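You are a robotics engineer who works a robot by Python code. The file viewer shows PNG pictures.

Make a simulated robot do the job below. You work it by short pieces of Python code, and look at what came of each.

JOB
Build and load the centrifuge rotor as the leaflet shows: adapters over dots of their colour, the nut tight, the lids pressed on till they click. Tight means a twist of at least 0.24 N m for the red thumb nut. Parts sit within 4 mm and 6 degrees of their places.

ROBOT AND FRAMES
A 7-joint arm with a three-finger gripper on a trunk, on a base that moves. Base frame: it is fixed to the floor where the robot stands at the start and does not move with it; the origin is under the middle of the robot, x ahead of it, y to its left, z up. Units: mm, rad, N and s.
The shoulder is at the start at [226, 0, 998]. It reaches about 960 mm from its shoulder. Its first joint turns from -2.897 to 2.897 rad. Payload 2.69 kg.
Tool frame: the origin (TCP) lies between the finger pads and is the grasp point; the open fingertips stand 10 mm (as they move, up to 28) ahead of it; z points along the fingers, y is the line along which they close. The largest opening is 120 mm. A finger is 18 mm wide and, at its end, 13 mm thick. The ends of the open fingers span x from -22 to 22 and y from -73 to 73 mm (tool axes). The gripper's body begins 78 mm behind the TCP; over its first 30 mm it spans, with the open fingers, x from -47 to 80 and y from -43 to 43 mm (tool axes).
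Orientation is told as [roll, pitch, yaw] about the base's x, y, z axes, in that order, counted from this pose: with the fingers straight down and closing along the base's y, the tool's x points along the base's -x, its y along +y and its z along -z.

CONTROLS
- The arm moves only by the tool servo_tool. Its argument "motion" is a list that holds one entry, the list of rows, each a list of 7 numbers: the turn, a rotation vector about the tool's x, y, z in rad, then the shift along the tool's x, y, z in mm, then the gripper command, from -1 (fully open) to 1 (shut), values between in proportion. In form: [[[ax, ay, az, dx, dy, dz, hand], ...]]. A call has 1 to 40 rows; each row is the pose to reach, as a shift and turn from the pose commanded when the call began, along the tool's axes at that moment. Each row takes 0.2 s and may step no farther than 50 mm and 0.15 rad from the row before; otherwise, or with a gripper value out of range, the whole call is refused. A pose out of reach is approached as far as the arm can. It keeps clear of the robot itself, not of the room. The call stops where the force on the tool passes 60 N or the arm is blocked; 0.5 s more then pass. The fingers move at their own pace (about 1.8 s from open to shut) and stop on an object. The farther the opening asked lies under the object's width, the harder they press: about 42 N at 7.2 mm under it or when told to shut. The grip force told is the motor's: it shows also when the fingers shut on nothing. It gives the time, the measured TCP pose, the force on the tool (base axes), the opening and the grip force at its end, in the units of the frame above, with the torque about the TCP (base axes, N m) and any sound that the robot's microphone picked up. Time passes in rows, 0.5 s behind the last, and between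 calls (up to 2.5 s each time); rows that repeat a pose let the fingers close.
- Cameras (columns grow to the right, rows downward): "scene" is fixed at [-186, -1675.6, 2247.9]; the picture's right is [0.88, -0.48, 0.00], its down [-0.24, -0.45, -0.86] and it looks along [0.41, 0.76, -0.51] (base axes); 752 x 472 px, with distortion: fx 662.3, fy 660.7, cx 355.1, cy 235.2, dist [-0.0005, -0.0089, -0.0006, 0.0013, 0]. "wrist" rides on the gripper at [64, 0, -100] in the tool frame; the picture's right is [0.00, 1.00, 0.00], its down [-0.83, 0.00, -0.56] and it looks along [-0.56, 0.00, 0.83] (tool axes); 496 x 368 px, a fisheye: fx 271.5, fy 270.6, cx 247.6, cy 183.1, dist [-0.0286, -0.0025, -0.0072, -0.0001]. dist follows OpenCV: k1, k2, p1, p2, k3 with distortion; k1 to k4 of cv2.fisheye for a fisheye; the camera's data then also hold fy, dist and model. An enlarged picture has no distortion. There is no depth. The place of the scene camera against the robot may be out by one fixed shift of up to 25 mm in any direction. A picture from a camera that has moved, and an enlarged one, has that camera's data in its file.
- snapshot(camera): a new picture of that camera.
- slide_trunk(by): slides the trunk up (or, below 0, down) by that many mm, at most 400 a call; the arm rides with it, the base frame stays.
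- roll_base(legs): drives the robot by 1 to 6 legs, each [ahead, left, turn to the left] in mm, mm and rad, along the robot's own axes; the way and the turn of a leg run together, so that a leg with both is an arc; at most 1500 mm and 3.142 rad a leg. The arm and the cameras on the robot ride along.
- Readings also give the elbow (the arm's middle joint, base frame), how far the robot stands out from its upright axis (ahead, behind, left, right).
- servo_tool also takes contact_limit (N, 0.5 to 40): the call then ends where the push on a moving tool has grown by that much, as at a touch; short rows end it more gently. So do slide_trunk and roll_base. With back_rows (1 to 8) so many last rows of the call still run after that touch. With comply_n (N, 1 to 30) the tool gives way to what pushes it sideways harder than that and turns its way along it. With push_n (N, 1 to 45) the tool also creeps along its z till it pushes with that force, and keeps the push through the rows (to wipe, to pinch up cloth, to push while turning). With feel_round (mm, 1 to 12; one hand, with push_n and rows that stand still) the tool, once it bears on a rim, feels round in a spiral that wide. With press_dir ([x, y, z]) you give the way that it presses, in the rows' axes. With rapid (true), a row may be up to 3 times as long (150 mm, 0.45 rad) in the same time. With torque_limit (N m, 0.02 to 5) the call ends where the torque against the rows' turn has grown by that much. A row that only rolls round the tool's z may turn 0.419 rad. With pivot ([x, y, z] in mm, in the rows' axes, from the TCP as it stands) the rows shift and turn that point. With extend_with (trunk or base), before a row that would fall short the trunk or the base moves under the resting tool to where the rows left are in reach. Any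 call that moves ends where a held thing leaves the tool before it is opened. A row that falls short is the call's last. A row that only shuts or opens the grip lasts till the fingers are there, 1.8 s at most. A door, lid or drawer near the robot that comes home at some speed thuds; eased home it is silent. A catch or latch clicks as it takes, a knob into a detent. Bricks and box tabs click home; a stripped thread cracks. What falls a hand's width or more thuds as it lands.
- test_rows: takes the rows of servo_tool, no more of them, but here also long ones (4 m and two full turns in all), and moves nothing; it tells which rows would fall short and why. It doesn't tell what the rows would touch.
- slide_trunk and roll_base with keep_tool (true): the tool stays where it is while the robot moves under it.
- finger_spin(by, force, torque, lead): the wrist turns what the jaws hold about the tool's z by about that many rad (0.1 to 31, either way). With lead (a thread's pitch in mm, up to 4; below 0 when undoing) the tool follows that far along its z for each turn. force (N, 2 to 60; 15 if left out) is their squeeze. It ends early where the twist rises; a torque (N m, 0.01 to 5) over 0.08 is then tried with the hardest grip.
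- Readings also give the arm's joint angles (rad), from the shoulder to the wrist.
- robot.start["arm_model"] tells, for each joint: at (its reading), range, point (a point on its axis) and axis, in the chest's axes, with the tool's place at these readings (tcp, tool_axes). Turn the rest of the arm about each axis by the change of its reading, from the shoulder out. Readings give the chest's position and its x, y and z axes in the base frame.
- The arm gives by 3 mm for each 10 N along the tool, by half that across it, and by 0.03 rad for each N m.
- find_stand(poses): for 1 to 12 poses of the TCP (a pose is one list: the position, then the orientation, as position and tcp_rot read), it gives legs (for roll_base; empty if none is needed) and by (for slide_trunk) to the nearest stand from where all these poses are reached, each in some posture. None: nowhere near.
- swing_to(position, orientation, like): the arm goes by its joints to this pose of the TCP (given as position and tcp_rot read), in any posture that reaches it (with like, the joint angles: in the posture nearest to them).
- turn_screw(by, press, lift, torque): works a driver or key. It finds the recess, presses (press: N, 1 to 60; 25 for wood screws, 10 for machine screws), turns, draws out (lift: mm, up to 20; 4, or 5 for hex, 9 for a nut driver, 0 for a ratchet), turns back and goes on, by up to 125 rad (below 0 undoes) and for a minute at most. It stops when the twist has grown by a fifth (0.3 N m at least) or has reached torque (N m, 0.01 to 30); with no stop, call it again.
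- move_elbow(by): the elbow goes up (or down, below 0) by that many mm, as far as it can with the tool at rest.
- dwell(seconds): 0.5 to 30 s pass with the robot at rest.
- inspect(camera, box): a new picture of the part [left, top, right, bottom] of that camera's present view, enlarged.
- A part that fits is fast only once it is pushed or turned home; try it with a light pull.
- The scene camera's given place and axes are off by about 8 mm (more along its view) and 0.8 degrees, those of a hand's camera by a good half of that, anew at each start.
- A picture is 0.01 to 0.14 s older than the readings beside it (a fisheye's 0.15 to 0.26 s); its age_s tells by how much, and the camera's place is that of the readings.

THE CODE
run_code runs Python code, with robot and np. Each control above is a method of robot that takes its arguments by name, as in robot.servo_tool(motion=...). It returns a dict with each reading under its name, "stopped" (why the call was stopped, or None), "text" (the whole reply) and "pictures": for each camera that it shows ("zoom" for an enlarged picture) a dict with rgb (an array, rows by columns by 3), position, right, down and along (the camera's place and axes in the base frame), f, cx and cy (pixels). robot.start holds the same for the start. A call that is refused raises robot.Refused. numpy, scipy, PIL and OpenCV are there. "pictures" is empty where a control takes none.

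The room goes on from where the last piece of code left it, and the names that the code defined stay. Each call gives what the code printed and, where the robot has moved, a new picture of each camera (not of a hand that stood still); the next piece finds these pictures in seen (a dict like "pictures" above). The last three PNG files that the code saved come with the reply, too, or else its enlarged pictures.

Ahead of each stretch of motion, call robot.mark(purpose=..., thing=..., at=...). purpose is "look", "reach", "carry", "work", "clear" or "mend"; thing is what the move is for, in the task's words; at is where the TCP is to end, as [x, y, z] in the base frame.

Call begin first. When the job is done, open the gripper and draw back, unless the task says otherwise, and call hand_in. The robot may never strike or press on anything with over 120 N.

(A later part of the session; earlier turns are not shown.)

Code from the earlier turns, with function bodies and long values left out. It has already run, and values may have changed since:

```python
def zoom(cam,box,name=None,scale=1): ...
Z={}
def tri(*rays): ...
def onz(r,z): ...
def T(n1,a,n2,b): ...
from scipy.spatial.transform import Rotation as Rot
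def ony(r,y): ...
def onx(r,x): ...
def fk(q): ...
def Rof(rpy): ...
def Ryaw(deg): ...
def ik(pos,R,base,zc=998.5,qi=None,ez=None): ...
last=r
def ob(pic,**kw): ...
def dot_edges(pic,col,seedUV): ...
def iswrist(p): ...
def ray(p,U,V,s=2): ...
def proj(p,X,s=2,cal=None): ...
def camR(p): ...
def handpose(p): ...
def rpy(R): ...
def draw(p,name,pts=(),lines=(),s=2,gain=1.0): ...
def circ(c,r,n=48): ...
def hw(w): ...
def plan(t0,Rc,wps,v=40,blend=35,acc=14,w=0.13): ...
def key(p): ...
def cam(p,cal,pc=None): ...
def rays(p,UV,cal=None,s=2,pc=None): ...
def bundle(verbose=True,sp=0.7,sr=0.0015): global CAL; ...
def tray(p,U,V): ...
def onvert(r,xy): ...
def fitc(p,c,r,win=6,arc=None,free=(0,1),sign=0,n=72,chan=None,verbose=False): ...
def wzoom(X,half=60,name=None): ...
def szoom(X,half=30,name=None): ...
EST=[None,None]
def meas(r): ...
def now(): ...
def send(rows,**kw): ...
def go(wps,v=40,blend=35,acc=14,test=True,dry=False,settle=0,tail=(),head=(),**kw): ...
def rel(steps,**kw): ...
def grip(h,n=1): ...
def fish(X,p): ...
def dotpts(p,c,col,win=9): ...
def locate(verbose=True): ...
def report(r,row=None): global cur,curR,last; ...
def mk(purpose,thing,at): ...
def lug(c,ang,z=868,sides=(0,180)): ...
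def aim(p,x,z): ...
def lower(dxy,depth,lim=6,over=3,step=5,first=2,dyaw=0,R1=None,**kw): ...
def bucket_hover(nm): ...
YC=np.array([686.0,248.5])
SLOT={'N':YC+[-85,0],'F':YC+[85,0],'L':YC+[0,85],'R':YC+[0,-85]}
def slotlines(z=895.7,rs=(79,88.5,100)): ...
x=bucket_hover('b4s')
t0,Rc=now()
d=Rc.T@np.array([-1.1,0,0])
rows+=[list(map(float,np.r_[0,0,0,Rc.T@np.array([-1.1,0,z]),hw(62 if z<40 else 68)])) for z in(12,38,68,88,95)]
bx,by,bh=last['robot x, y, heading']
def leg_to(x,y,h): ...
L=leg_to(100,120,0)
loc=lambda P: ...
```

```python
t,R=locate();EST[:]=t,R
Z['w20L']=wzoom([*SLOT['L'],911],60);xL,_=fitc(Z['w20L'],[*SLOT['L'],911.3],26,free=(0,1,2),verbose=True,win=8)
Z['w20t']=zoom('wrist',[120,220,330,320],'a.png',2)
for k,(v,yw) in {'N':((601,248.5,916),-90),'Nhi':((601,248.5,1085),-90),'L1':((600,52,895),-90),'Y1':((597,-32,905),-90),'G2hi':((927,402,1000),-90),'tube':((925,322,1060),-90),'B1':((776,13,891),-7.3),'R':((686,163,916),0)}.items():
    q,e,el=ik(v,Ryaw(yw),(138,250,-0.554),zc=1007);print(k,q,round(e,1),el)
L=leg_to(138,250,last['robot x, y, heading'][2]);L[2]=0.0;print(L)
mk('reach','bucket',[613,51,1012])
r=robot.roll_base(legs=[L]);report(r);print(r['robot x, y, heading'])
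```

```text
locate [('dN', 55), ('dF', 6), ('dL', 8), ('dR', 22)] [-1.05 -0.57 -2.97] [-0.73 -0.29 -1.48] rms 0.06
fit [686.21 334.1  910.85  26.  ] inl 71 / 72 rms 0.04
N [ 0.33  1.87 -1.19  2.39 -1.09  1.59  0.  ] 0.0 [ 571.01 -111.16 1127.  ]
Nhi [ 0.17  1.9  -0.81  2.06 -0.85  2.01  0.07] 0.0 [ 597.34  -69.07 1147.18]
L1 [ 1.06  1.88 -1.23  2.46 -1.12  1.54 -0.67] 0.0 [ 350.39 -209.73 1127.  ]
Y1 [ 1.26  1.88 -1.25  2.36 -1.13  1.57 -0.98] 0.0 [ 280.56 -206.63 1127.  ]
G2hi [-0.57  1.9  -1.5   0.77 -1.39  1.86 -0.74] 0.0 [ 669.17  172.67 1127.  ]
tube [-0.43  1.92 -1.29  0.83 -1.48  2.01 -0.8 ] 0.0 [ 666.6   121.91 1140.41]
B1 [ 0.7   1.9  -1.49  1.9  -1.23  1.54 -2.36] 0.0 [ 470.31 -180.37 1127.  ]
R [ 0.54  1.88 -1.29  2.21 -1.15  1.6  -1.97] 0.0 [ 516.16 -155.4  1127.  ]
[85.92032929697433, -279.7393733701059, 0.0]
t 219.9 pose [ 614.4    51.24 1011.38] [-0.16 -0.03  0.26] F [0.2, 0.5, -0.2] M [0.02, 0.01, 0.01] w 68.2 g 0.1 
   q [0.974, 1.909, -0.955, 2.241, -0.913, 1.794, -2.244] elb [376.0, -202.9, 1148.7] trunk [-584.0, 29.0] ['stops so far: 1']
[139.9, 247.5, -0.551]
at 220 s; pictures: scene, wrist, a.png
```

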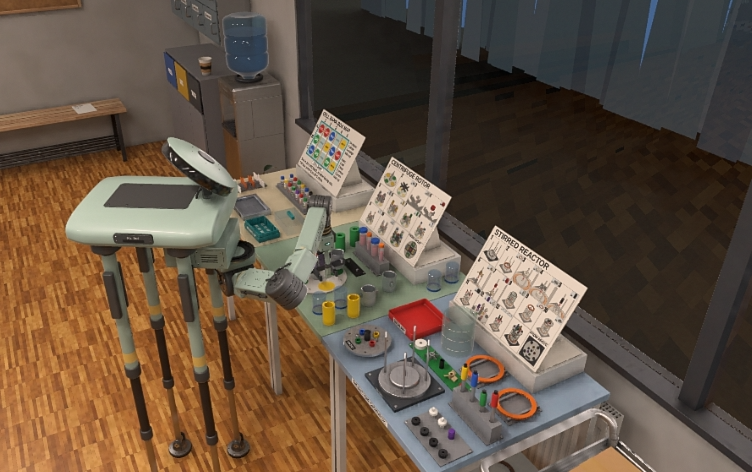

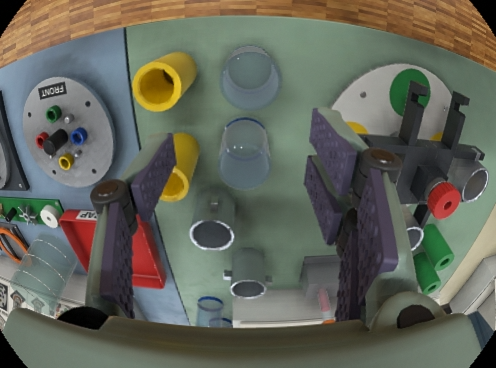

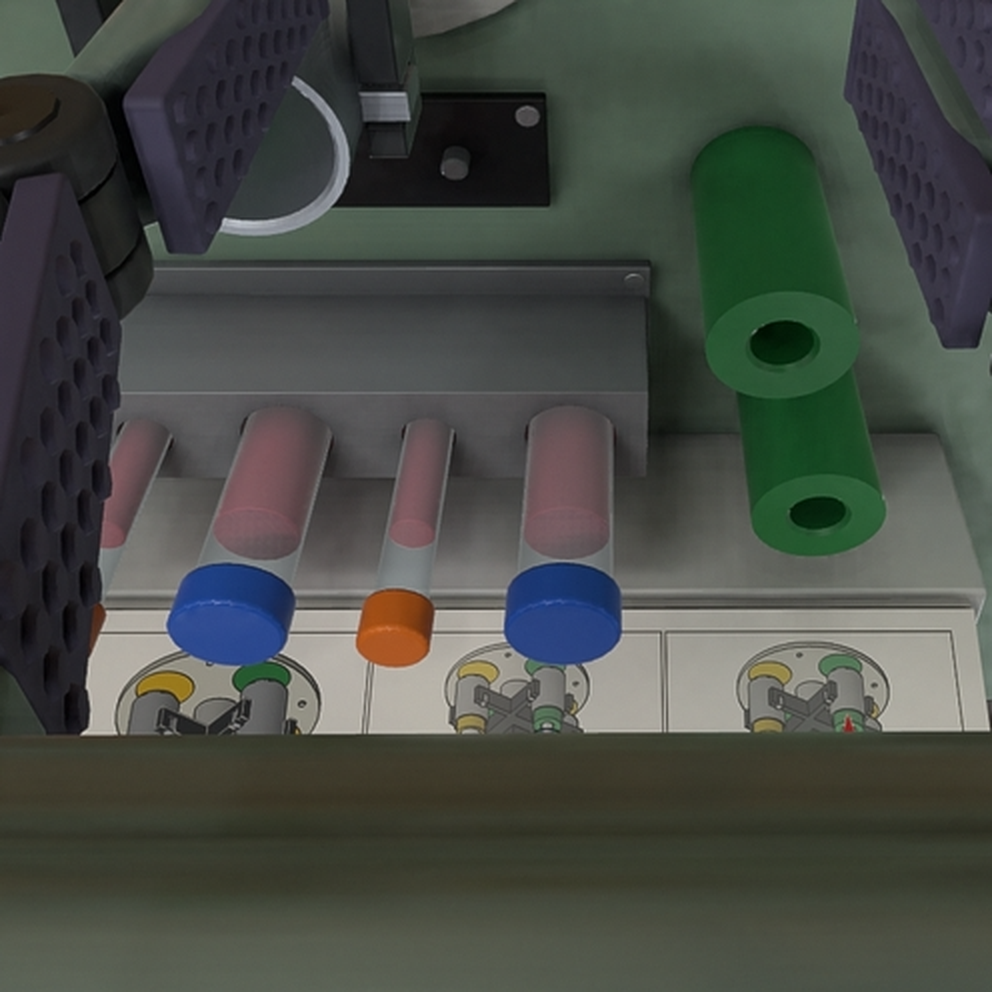

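```python
Z['w21a']=zoom('wrist',[120,35,295,210],'b.png',2)
Z['w21b']=zoom('wrist',[180,195,290,325],'c.png',2)
Y={1:np.r_[onz(ray(Z['s_front'],378,461),898.5)],2:T('w_left',(273,610),'s_front',(767,348))[0]}
G={1:tri(ray(Z['w_right'],208,438),ray(Z['s_back'],479,316),ray(Z['w1_g'],622,326),ray(Z['w20t'],782,346))[0],2:tri(ray(Z['w_right'],238,587),ray(Z['s_back'],708,215),ray(Z['w1_g'],824,470),ray(Z['w20t'],818,514))[0]}
print(Y,G)
for k in(1,2): fitc(Z['s_front'],Y[k],22,free=(0,1,3),verbose=True,win=3);fitc(Z['w1_g'],G[k],22,free=(0,1,3),verbose=True,win=3)
fitc(Z['w21a'],Y[1],22,free=(0,1,2),verbose=True,win=8)
mk('reach','bucket',[776.4,12.7,891])
go([((770,14,975),Ryaw(-7.3),hw(68)),((776.4,12.7,925),None,None)],v=40,blend=45,settle=2)
p=Z['b1']=wzoom([776.4,12.7,880],100)
x,_=fitc(p,[776.4,12.7,884.5],26,free=(0,1,2),verbose=True,win=8)
draw(p,'a.png',lines=[circ(x[:3],x[3])]+lug(x,-7.3,x[2]-16.5))
```

```text
{1: array([598.83, -22.86, 898.5 ]), 2: array([694.93, -23.9 , 896.94])} {1: array([851.52, 383.16, 896.05]), 2: array([928.68, 401.37, 896.13])}
fit [598.69 -22.61 898.5   21.45] inl 70 / 72 rms 0.11
fit [851.89 382.64 896.05  21.5 ] inl 66 / 72 rms 0.09
fit [695.08 -23.35 896.94  21.47] inl 70 / 72 rms 0.11
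fit [929.49 401.06 896.13  21.44] inl 64 / 72 rms 0.08
fit [602.69 -22.07 891.86  22.  ] inl 66 / 72 rms 0.05
   meas-pred [-2.31 -0.38 -0.13] [ 0.01 -0.05  0.14]
t 222.0 pose [774.56  12.4  924.9 ] [ 0.02 -0.04 -7.19] F [-0.7, -0.2, 0.2] M [-0.03, 0.03, 0.02] w 68.2 g 0.1 
   q [0.691, 1.848, -1.367, 1.878, -1.244, 1.676, -2.334] elb [475.9, -188.8, 1112.5] trunk [-584.0, 29.0] ['mean force: [0.07, 0.0, -0.02]', "joints allow a turn about the tool's z of: [5.411, -0.698]", 'stops so far: 1']
fit [777.04  12.89 884.41  26.  ] inl 69 / 72 rms 0.04
at 222 s; pictures: scene, wrist, b.png, c.png, a.png
```

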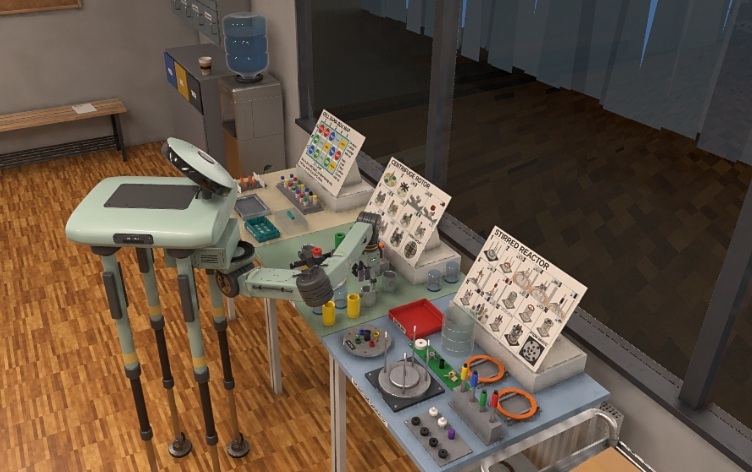

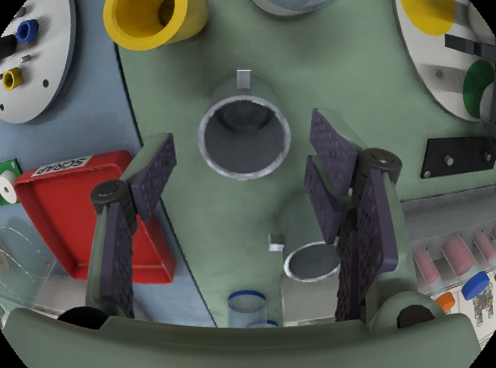

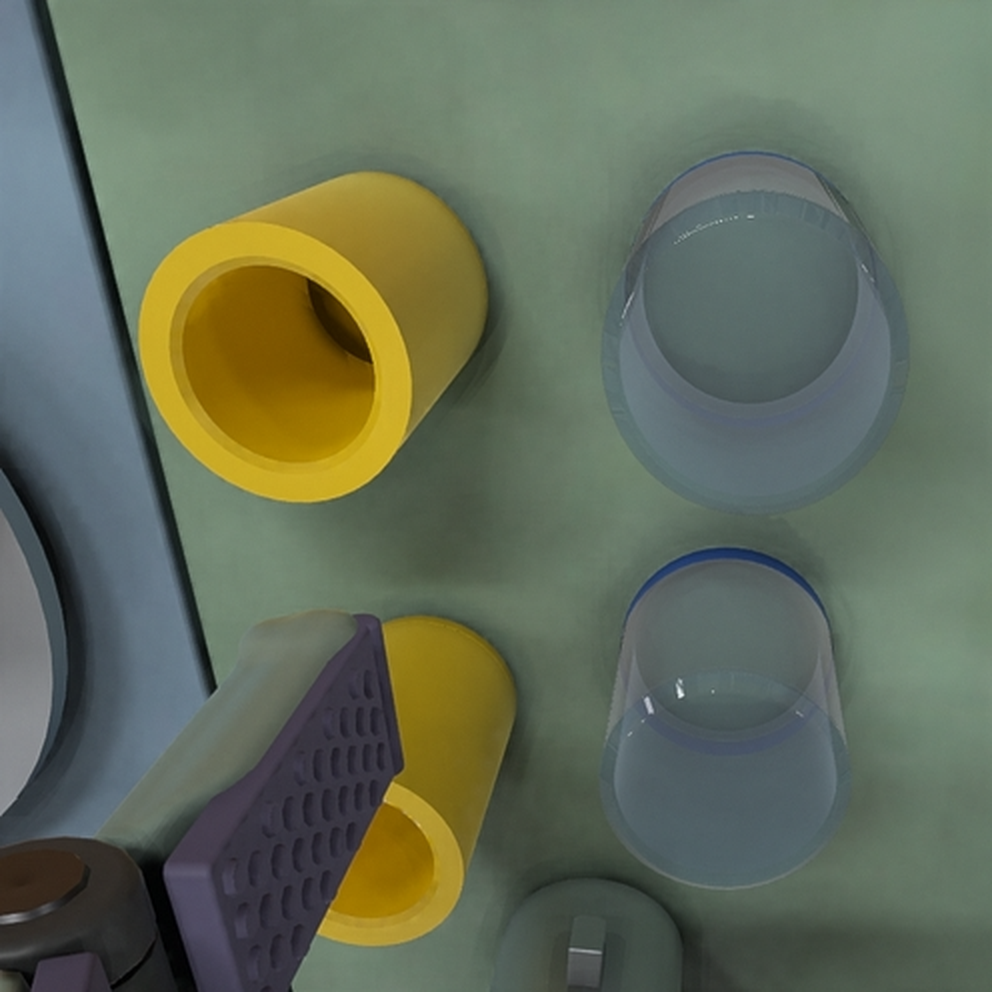

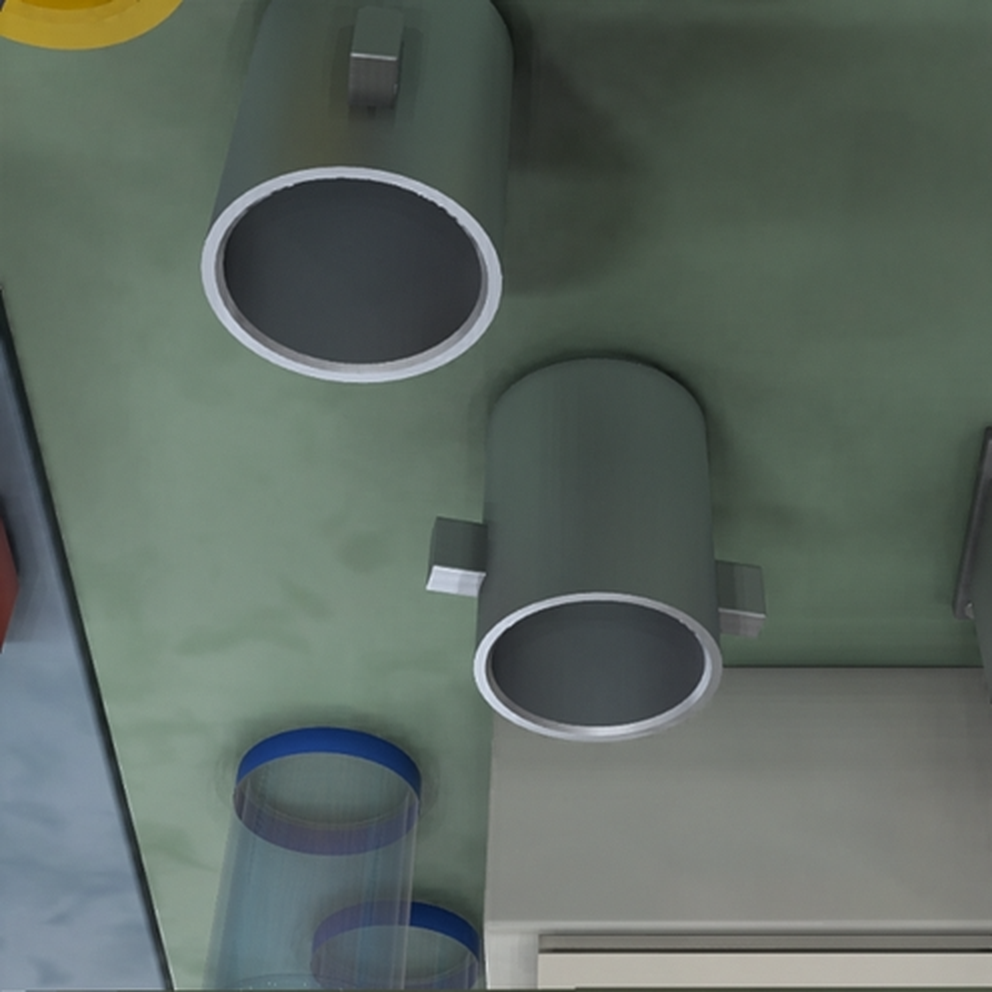

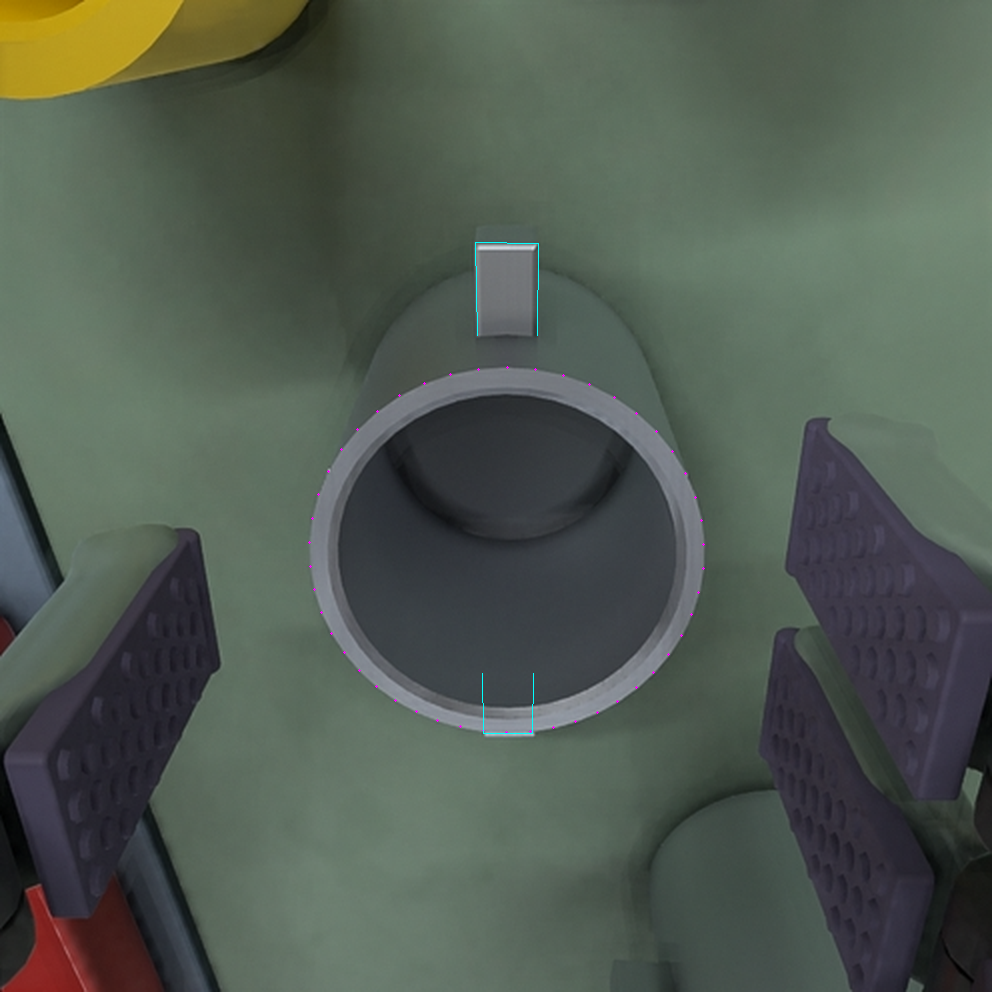

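```python
tgt=aim(Z['b1'],x,891);tgt[:2]-=0.25*(tgt[:2]-EST[0][:2]);print(tgt)
mk('reach','bucket',tgt)
go([(tgt,Ryaw(-7.3),hw(62))],v=15,acc=6,settle=1,tail=[1])
assert 49<last['width']<54
mk('carry','bucket',[*SLOT['R'],916])
x0,y0=EST[0][:2]
go([((x0,y0,990),None,None),((*SLOT['R'],995),Ryaw(0),None),((*SLOT['R'],973),None,None)],v=40,blend=35,settle=2)
x=bucket_hover('b1h')
```

```text
[776.62  12.73 891.  ]
   meas-pred [0.66 1.29 1.02] [ 0.1  -0.01  0.13]
t 224.4 pose [777.15  13.77 891.82] [ 0.08 -0.   -7.19] F [-0.2, -1.1, -0.1] M [0.03, 0.01, -0.01] w 51.3 g 40.4 
   q [0.686, 1.806, -1.421, 1.902, -1.299, 1.63, -2.323] elb [477.8, -188.8, 1095.6] trunk [-584.0, 29.0] ['mean force: [0.15, -0.2, 0.25]', "joints allow a turn about the tool's z of: [5.411, -0.698]", 'stops so far: 1']
   meas-pred [ 0.1   0.03 -0.89] [-0.08 -0.12 -0.03]
t 226.9 pose [686.08 163.53 972.29] [-0.06 -0.09 -0.02] F [0.5, -0.3, -1.8] M [0.01, -0.02, 0.0] w 51.3 g 40.6 
   q [0.532, 1.934, -1.173, 2.138, -1.052, 1.688, -1.981] elb [513.7, -150.7, 1148.7] trunk [-584.0, 29.0] ['mean force: [0.18, 0.23, -1.54]', "joints allow a turn about the tool's z of: [5.061, -1.047]", 'stops so far: 1']
locate [('dN', 54), ('dR', 23)] [-0.34 -0.43  0.3 ] [-0.28  1.86 -1.63] rms 0.07
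[686.28 163.21 972.91] [-0.05 -0.01 -0.15]
fit [685.02 163.19 965.71  26.  ] inl 71 / 72 rms 0.05
at 227 s; pictures: scene, wrist, a.png
```

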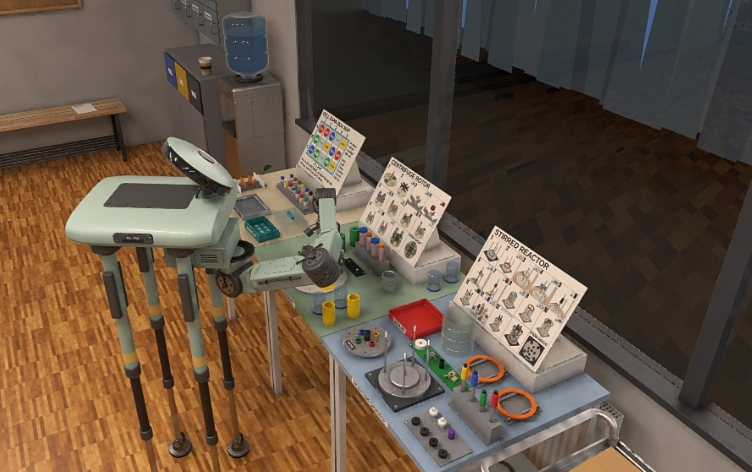

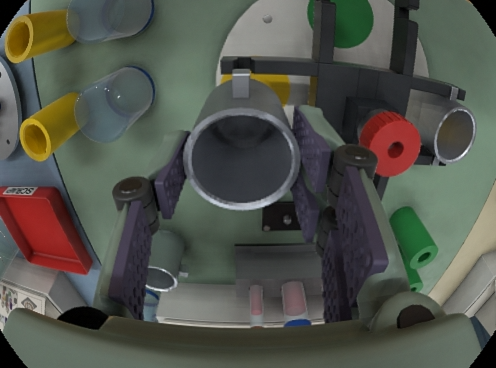

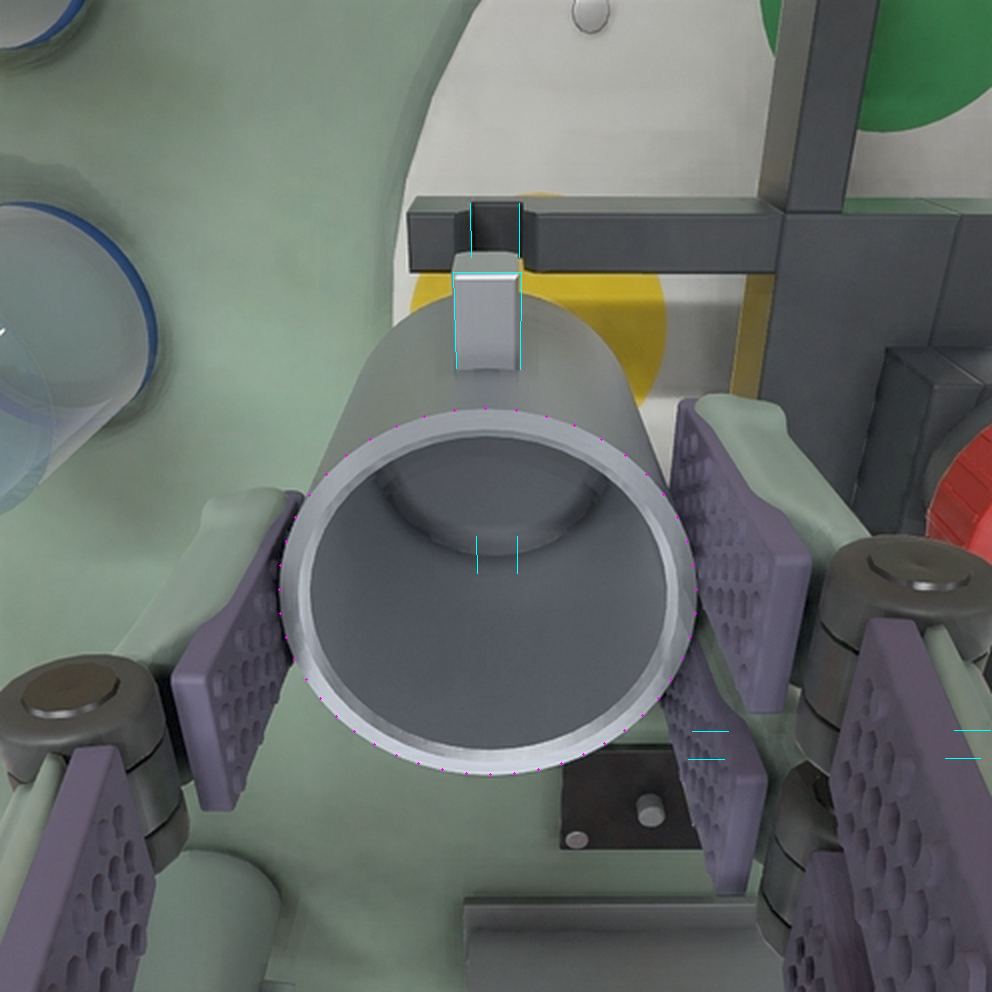

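```python
mk('carry','bucket',[*SLOT['R'],917])
lower(0.75*(SLOT['R']+[0,0.2]-x[:2]),x[2]-911,lim=6)
x=bucket_hover('b1s')
```

```text
t 230.4 pose [688.23 163.62 919.4 ] [-0.14 -0.11 -0.04] F [-0.1, -0.8, 0.3] M [0.04, 0.01, 0.02] w 51.3 g 41.0 
   q [0.531, 1.873, -1.279, 2.213, -1.159, 1.613, -1.955] elb [525.4, -156.2, 1122.7] trunk [-585.0, 28.0] ["joints allow a turn about the tool's z of: [5.061, -1.047]", 'stops so far: 1', "stopped in row 15: the force on the tool changed by as much as was asked; the commanded pose now lies on the row's line, as far along as the tool got"]
went down 53.509565560090664 of 54.706662980761166
locate [('dN', 56), ('dR', 12)] [-0.91  0.67 -0.56] [ 0.03  0.72 -0.4 ] rms 0.04
[687.28 163.8  919.1 ] [-0.15 -0.05 -0.09]
fit [686.1  163.75 911.85  26.  ] inl 71 / 72 rms 0.06
at 230 s; pictures: scene, wrist, a.png
```

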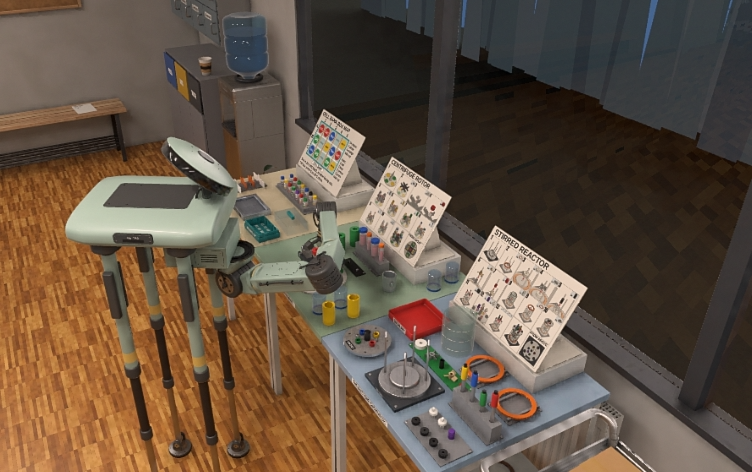

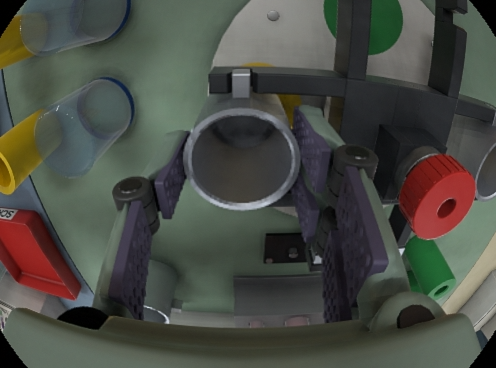

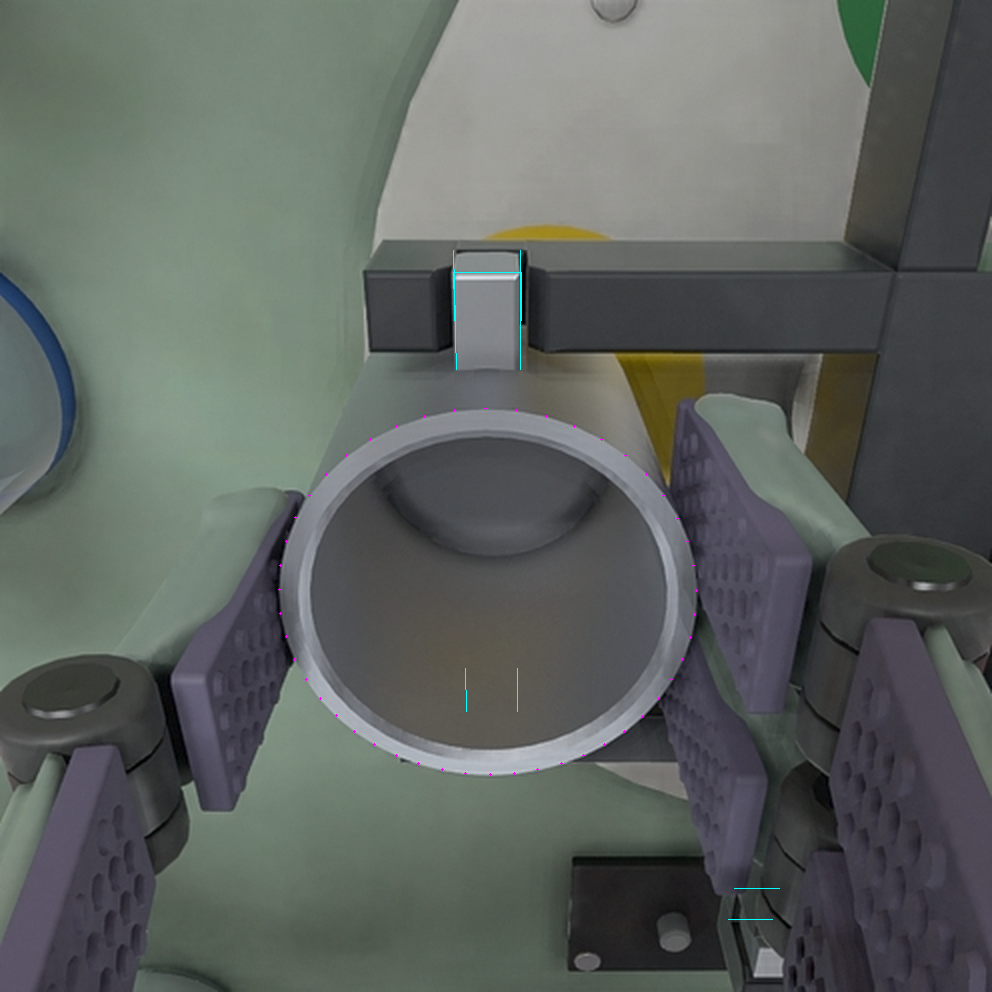

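```python
mk('clear','bucket',[686,163,965])
grip(hw(62))
x0,y0=EST[0][:2]
mk('reach','bucket',[889.3,56.3,891])
go([((x0,y0,978),None,hw(68)),((880,58,975),Ryaw(-100),None),((889.3,56.3,945),Ryaw(-102.5),None),((889.3,56.3,925),None,None)],v=40,blend=35,settle=2)
p=Z['b2']=wzoom([889.3,56.3,880],100)
x,_=fitc(p,[889.3,56.3,884.5],26,free=(0,1,2),verbose=True,win=8)
draw(p,'a.png',lines=[circ(x[:3],x[3])]+lug(x,77.5,x[2]-16.5))
```

```text
meas-pred [ 1.34 -0.43  0.19] [ 0.02 -0.04  0.12]
t 231.0 pose [687.95 163.59 919.2 ] [-0.15 -0.08 -0.03] F [0.0, -0.1, -0.5] M [-0.03, 0.0, 0.05] w 62.5 g 0.1 
   q [0.531, 1.873, -1.281, 2.211, -1.159, 1.613, -1.955] elb [525.4, -156.2, 1122.7] trunk [-585.0, 28.0] ['mean force: [-0.14, -0.05, -0.44]', "joints allow a turn about the tool's z of: [5.061, -1.047]", 'stops so far: 1']
   meas-pred [ 0.37 -1.58 -0.39] [-0.29  0.14 -0.23]
t 235.2 pose [889.59  55.04 924.69] [  -0.06   -0.25 -102.68] F [0.0, 0.2, 0.1] M [-0.01, -0.02, -0.01] w 68.1 g 0.1 
   q [0.344, 1.918, -1.56, 1.464, -1.229, 1.621, -0.768] elb [571.9, -115.6, 1128.0] trunk [-585.0, 28.0] ['mean force: [0.16, -0.26, -0.58]', "joints allow a turn about the tool's z of: [3.84, -2.269]", 'stops so far: 1']
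fit [890.92  56.29 883.78  26.  ] inl 69 / 72 rms 0.04
at 235 s; pictures: scene, wrist, a.png
```

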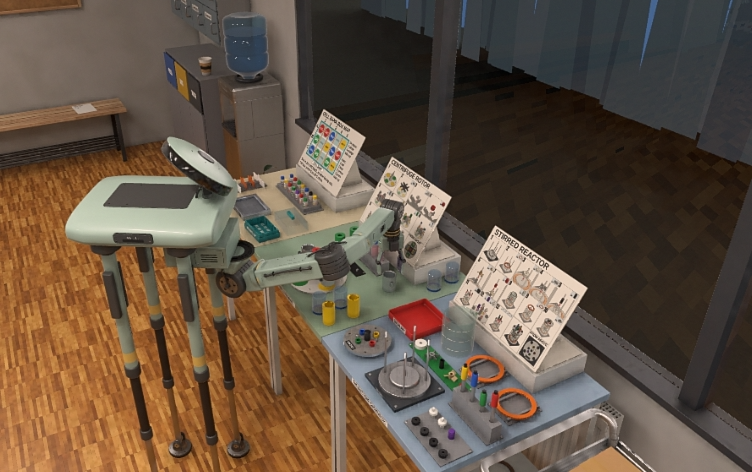

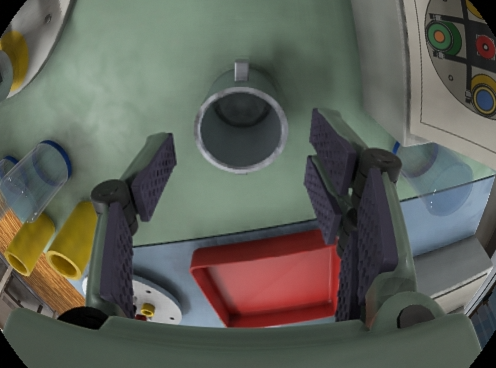

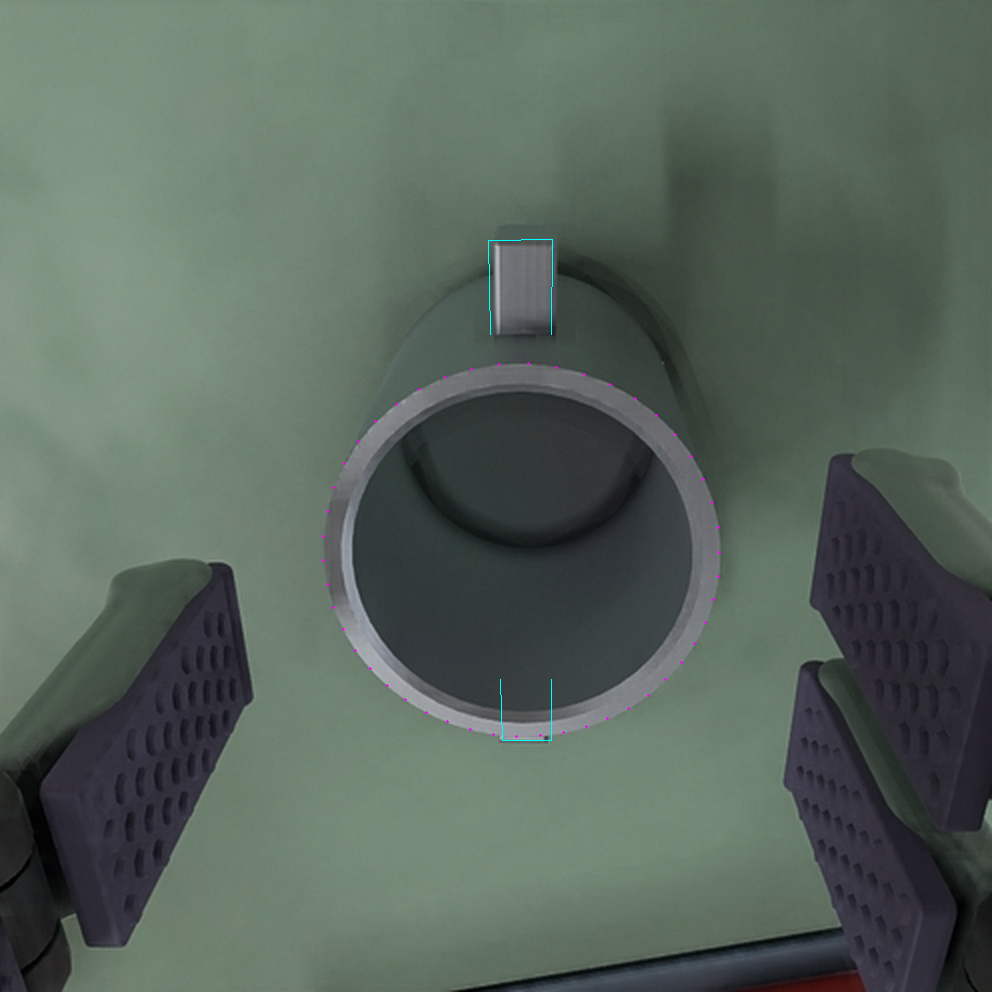

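```python
tgt=aim(Z['b2'],x,891);tgt[:2]-=0.25*(tgt[:2]-EST[0][:2]);print(tgt)
mk('reach','bucket',tgt)
go([(tgt,Ryaw(-103),hw(62))],v=15,acc=6,settle=1,tail=[1])
assert 49<last['width']<54
mk('carry','bucket',[*SLOT['N'],916])
x0,y0=EST[0][:2]
go([((x0,y0,995),None,None),((625,145,1005),Ryaw(-92),None),((*SLOT['N'],998),Ryaw(-90),None),((*SLOT['N'],973),None,None)],v=40,blend=40,settle=2)
x=bucket_hover('b2h')
```

```text
[889.21  56.58 891.  ]
   meas-pred [ 0.86 -0.4   0.29] [ 0.15 -0.04 -0.16]
t 237.9 pose [889.9   56.25 891.24] [   0.      0.12 -103.12] F [0.2, 0.2, -0.5] M [0.02, 0.04, -0.03] w 51.0 g 40.5 
   q [0.351, 1.876, -1.592, 1.506, -1.262, 1.567, -0.74] elb [573.6, -120.0, 1116.8] trunk [-585.0, 28.0] ['mean force: [0.05, 0.06, 0.27]', "joints allow a turn about the tool's z of: [3.84, -2.269]", 'stops so far: 1']
   meas-pred [-1.1   1.19 -0.07] [-0.04  0.04  0.25]
t 241.5 pose [600.12 249.45 972.94] [ -0.03  -0.03 -89.8 ] F [0.7, -0.3, -1.3] M [-0.01, -0.02, -0.04] w 51.0 g 40.8 
   q [0.346, 1.963, -1.07, 2.311, -0.948, 1.641, -0.033] elb [559.1, -109.5, 1163.5] trunk [-585.0, 28.0] ['mean force: [-0.04, -0.06, -2.1]', "joints allow a turn about the tool's z of: [3.142, -3.142]", 'stops so far: 1']
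locate [('dN', 24), ('dL', 29)] [-0.78 -1.01  0.05] [-0.47  0.83 -1.74] rms 0.07
[599.83 248.61 973.03] [ -0.07   0.01 -89.88]
fit [599.93 248.36 966.62  26.  ] inl 65 / 72 rms 0.06
at 242 s; pictures: scene, wrist, a.png
```

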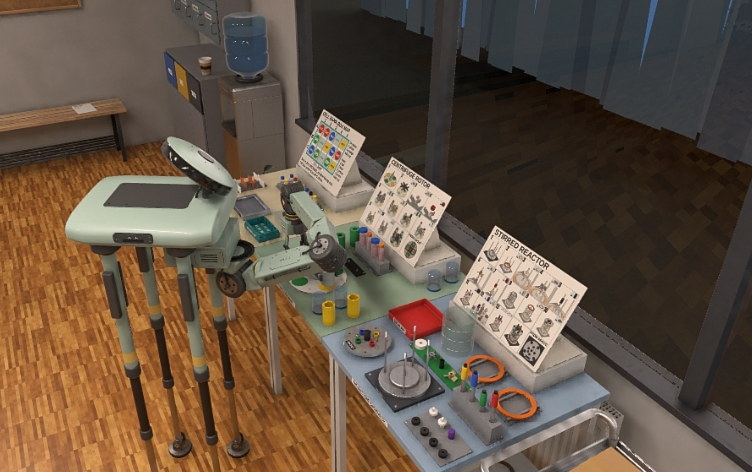

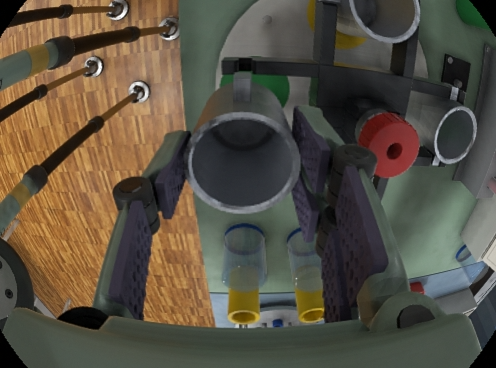

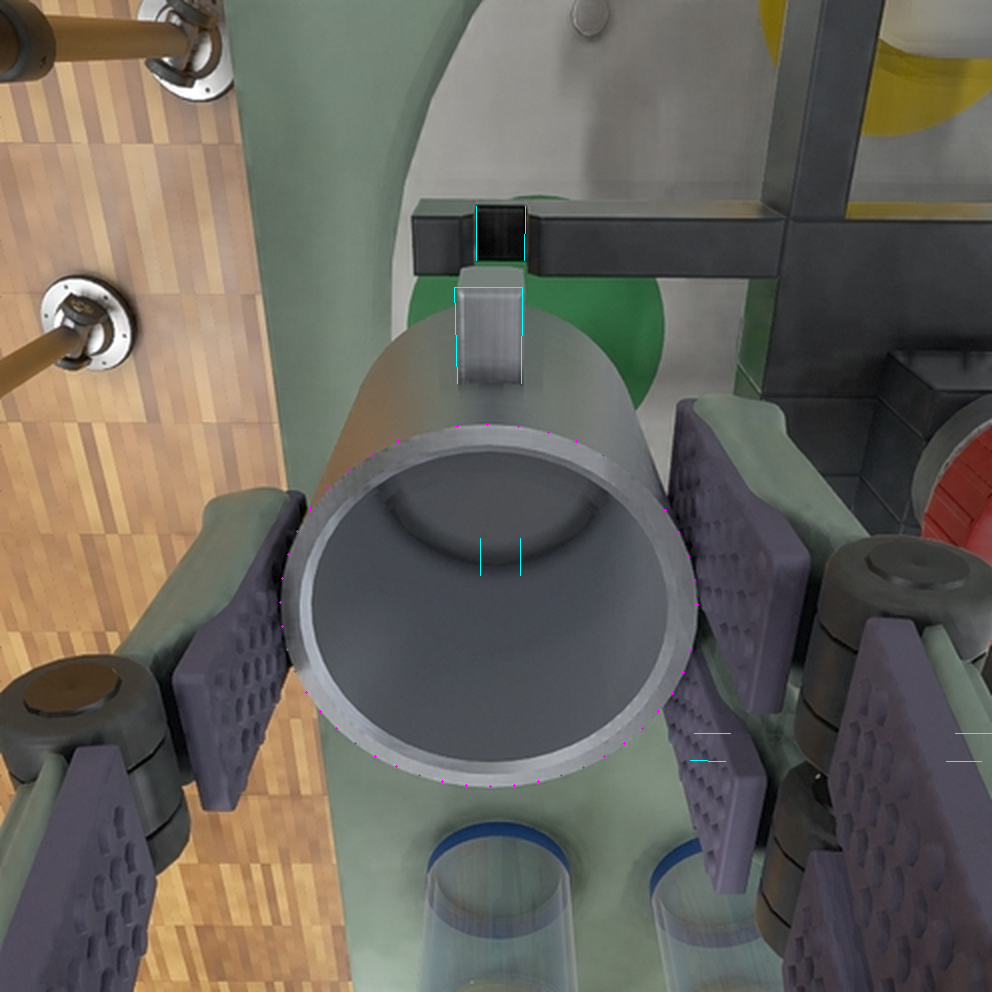

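```python
mk('carry','bucket',[*SLOT['N'],917])
lower(0.75*(SLOT['N']-x[:2]),x[2]-911,lim=6)
x=bucket_hover('b2s')
```

```text
t 245.1 pose [601.02 248.84 917.08] [  0.02  -0.04 -89.73] F [-0.3, 0.5, 0.4] M [0.0, -0.01, 0.0] w 51.0 g 41.2 
   q [0.34, 1.918, -1.201, 2.396, -1.07, 1.55, -0.007] elb [568.6, -111.6, 1140.2] trunk [-586.0, 27.0] ["joints allow a turn about the tool's z of: [3.142, -3.142]", 'stops so far: 1', "stopped in row 15: the force on the tool changed by as much as was asked; the commanded pose now lies on the row's line, as far along as the tool got"]
went down 55.95098570948073 of 55.620546986872
locate [('dN', 12), ('dL', 30)] [-1.38 -0.02  0.74] [-0.05  0.68  0.05] rms 0.05
[600.7  248.54 917.8 ] [ -0.06   0.04 -89.74]
fit [600.8  248.2  911.29  26.  ] inl 65 / 72 rms 0.07
at 245 s; pictures: scene, wrist, a.png
```

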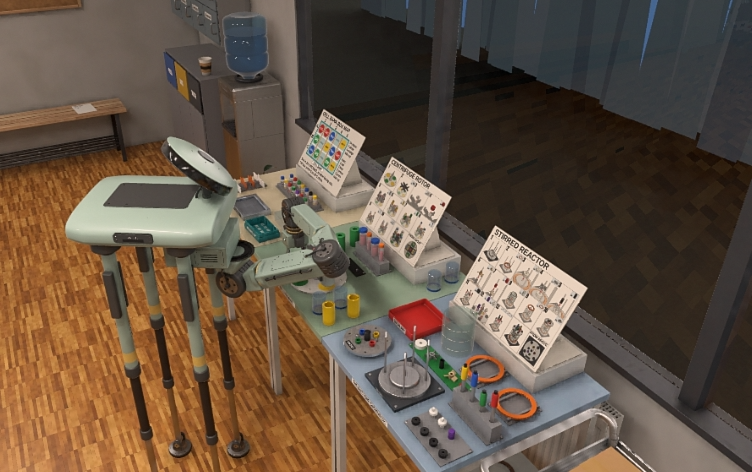

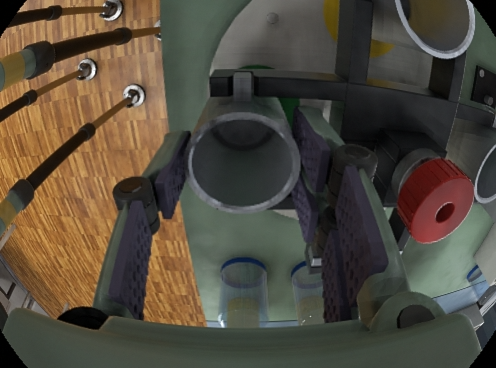

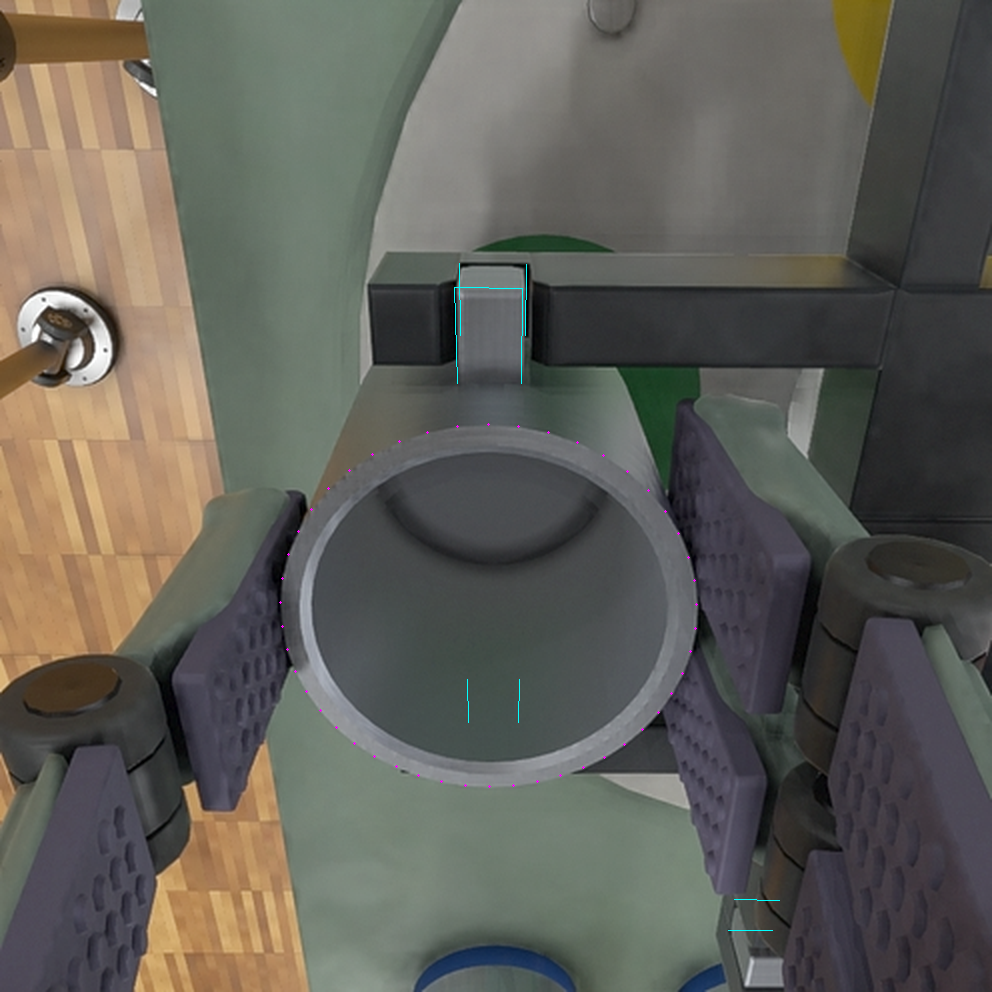

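```python
BK={'N':np.array([600.8,248.2]),'F':np.array([770.9,250.2]),'L':np.array([686.2,334.0]),'R':np.array([686.1,163.75])}
p=Z['b3'];xi,_=fitc(p,[871.68,508.46,883.5],22.4,free=(3,),verbose=True,win=3)
c=np.array([871.68,508.46]);dirn=np.array([np.cos(np.radians(-124.1)),np.sin(np.radians(-124.1))])
print('floor',onvert(ray(p,516,545),c+22.4*dirn))
mk('clear','bucket',[601,248.5,965])
grip(hw(62))
x0,y0=EST[0][:2]
mk('reach','yellow adapter',[600,-21.5,913])
go([((x0,y0,975),None,hw(62)),((600,-15,975),Ryaw(-90),hw(58)),((600,-21.5,940),None,None)],v=40,blend=35,settle=2)
def top_hover(nm,c,r,half=90,**kw):
    p=Z[nm]=wzoom(c,half)
    x,_=fitc(p,c,r,free=(0,1),win=14,**kw)
    x,_=fitc(p,x[:3],r,free=(0,1,2),verbose=True,win=4,**kw)
    draw(p,'a.png',lines=[circ(x[:3],x[3])]);print('hand',handpose(p)[0]);return x
x=top_hover('y1',[600,-21.5,896.3],21.5,chan=[.5,.5,-1],sign=0)
```

```text
fit [871.68 508.46 883.5   22.58] inl 72 / 72 rms 0.09
floor [858.85 490.11 822.4 ]
   meas-pred [ 0.32  0.29 -0.72] [-0.07 -0.07  0.01]
t 245.9 pose [600.86 248.69 917.44] [ -0.03  -0.   -89.73] F [-0.8, -0.2, -0.2] M [-0.02, 0.02, 0.0] w 61.8 g 0.0 
   q [0.34, 1.918, -1.201, 2.396, -1.07, 1.55, -0.007] elb [569.7, -111.3, 1144.0] trunk [-586.0, 27.0] ['mean force: [-0.28, -0.02, -0.03]', "joints allow a turn about the tool's z of: [3.142, -3.142]", 'stops so far: 1']
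   meas-pred [-0.85 -0.94  0.67] [ 0.21 -0.15 -0.04]
t 248.8 pose [599.32 -22.25 940.53] [  0.12   0.17 -90.03] F [-0.3, 0.4, 0.0] M [0.0, -0.01, 0.0] w 58.7 g 0.1 
   q [1.213, 1.833, -1.131, 2.334, -1.075, 1.686, -0.909] elb [296.7, -217.8, 1114.9] trunk [-586.0, 27.0] ['mean force: [-0.13, -0.4, -0.53]', "joints allow a turn about the tool's z of: [1.047, -2.269]", 'stops so far: 1']
fit [600.9  -21.64 895.1   21.5 ] inl 70 / 72 rms 0.04
hand [600.   -22.18 939.63]
at 249 s; pictures: scene, wrist, a.png
```

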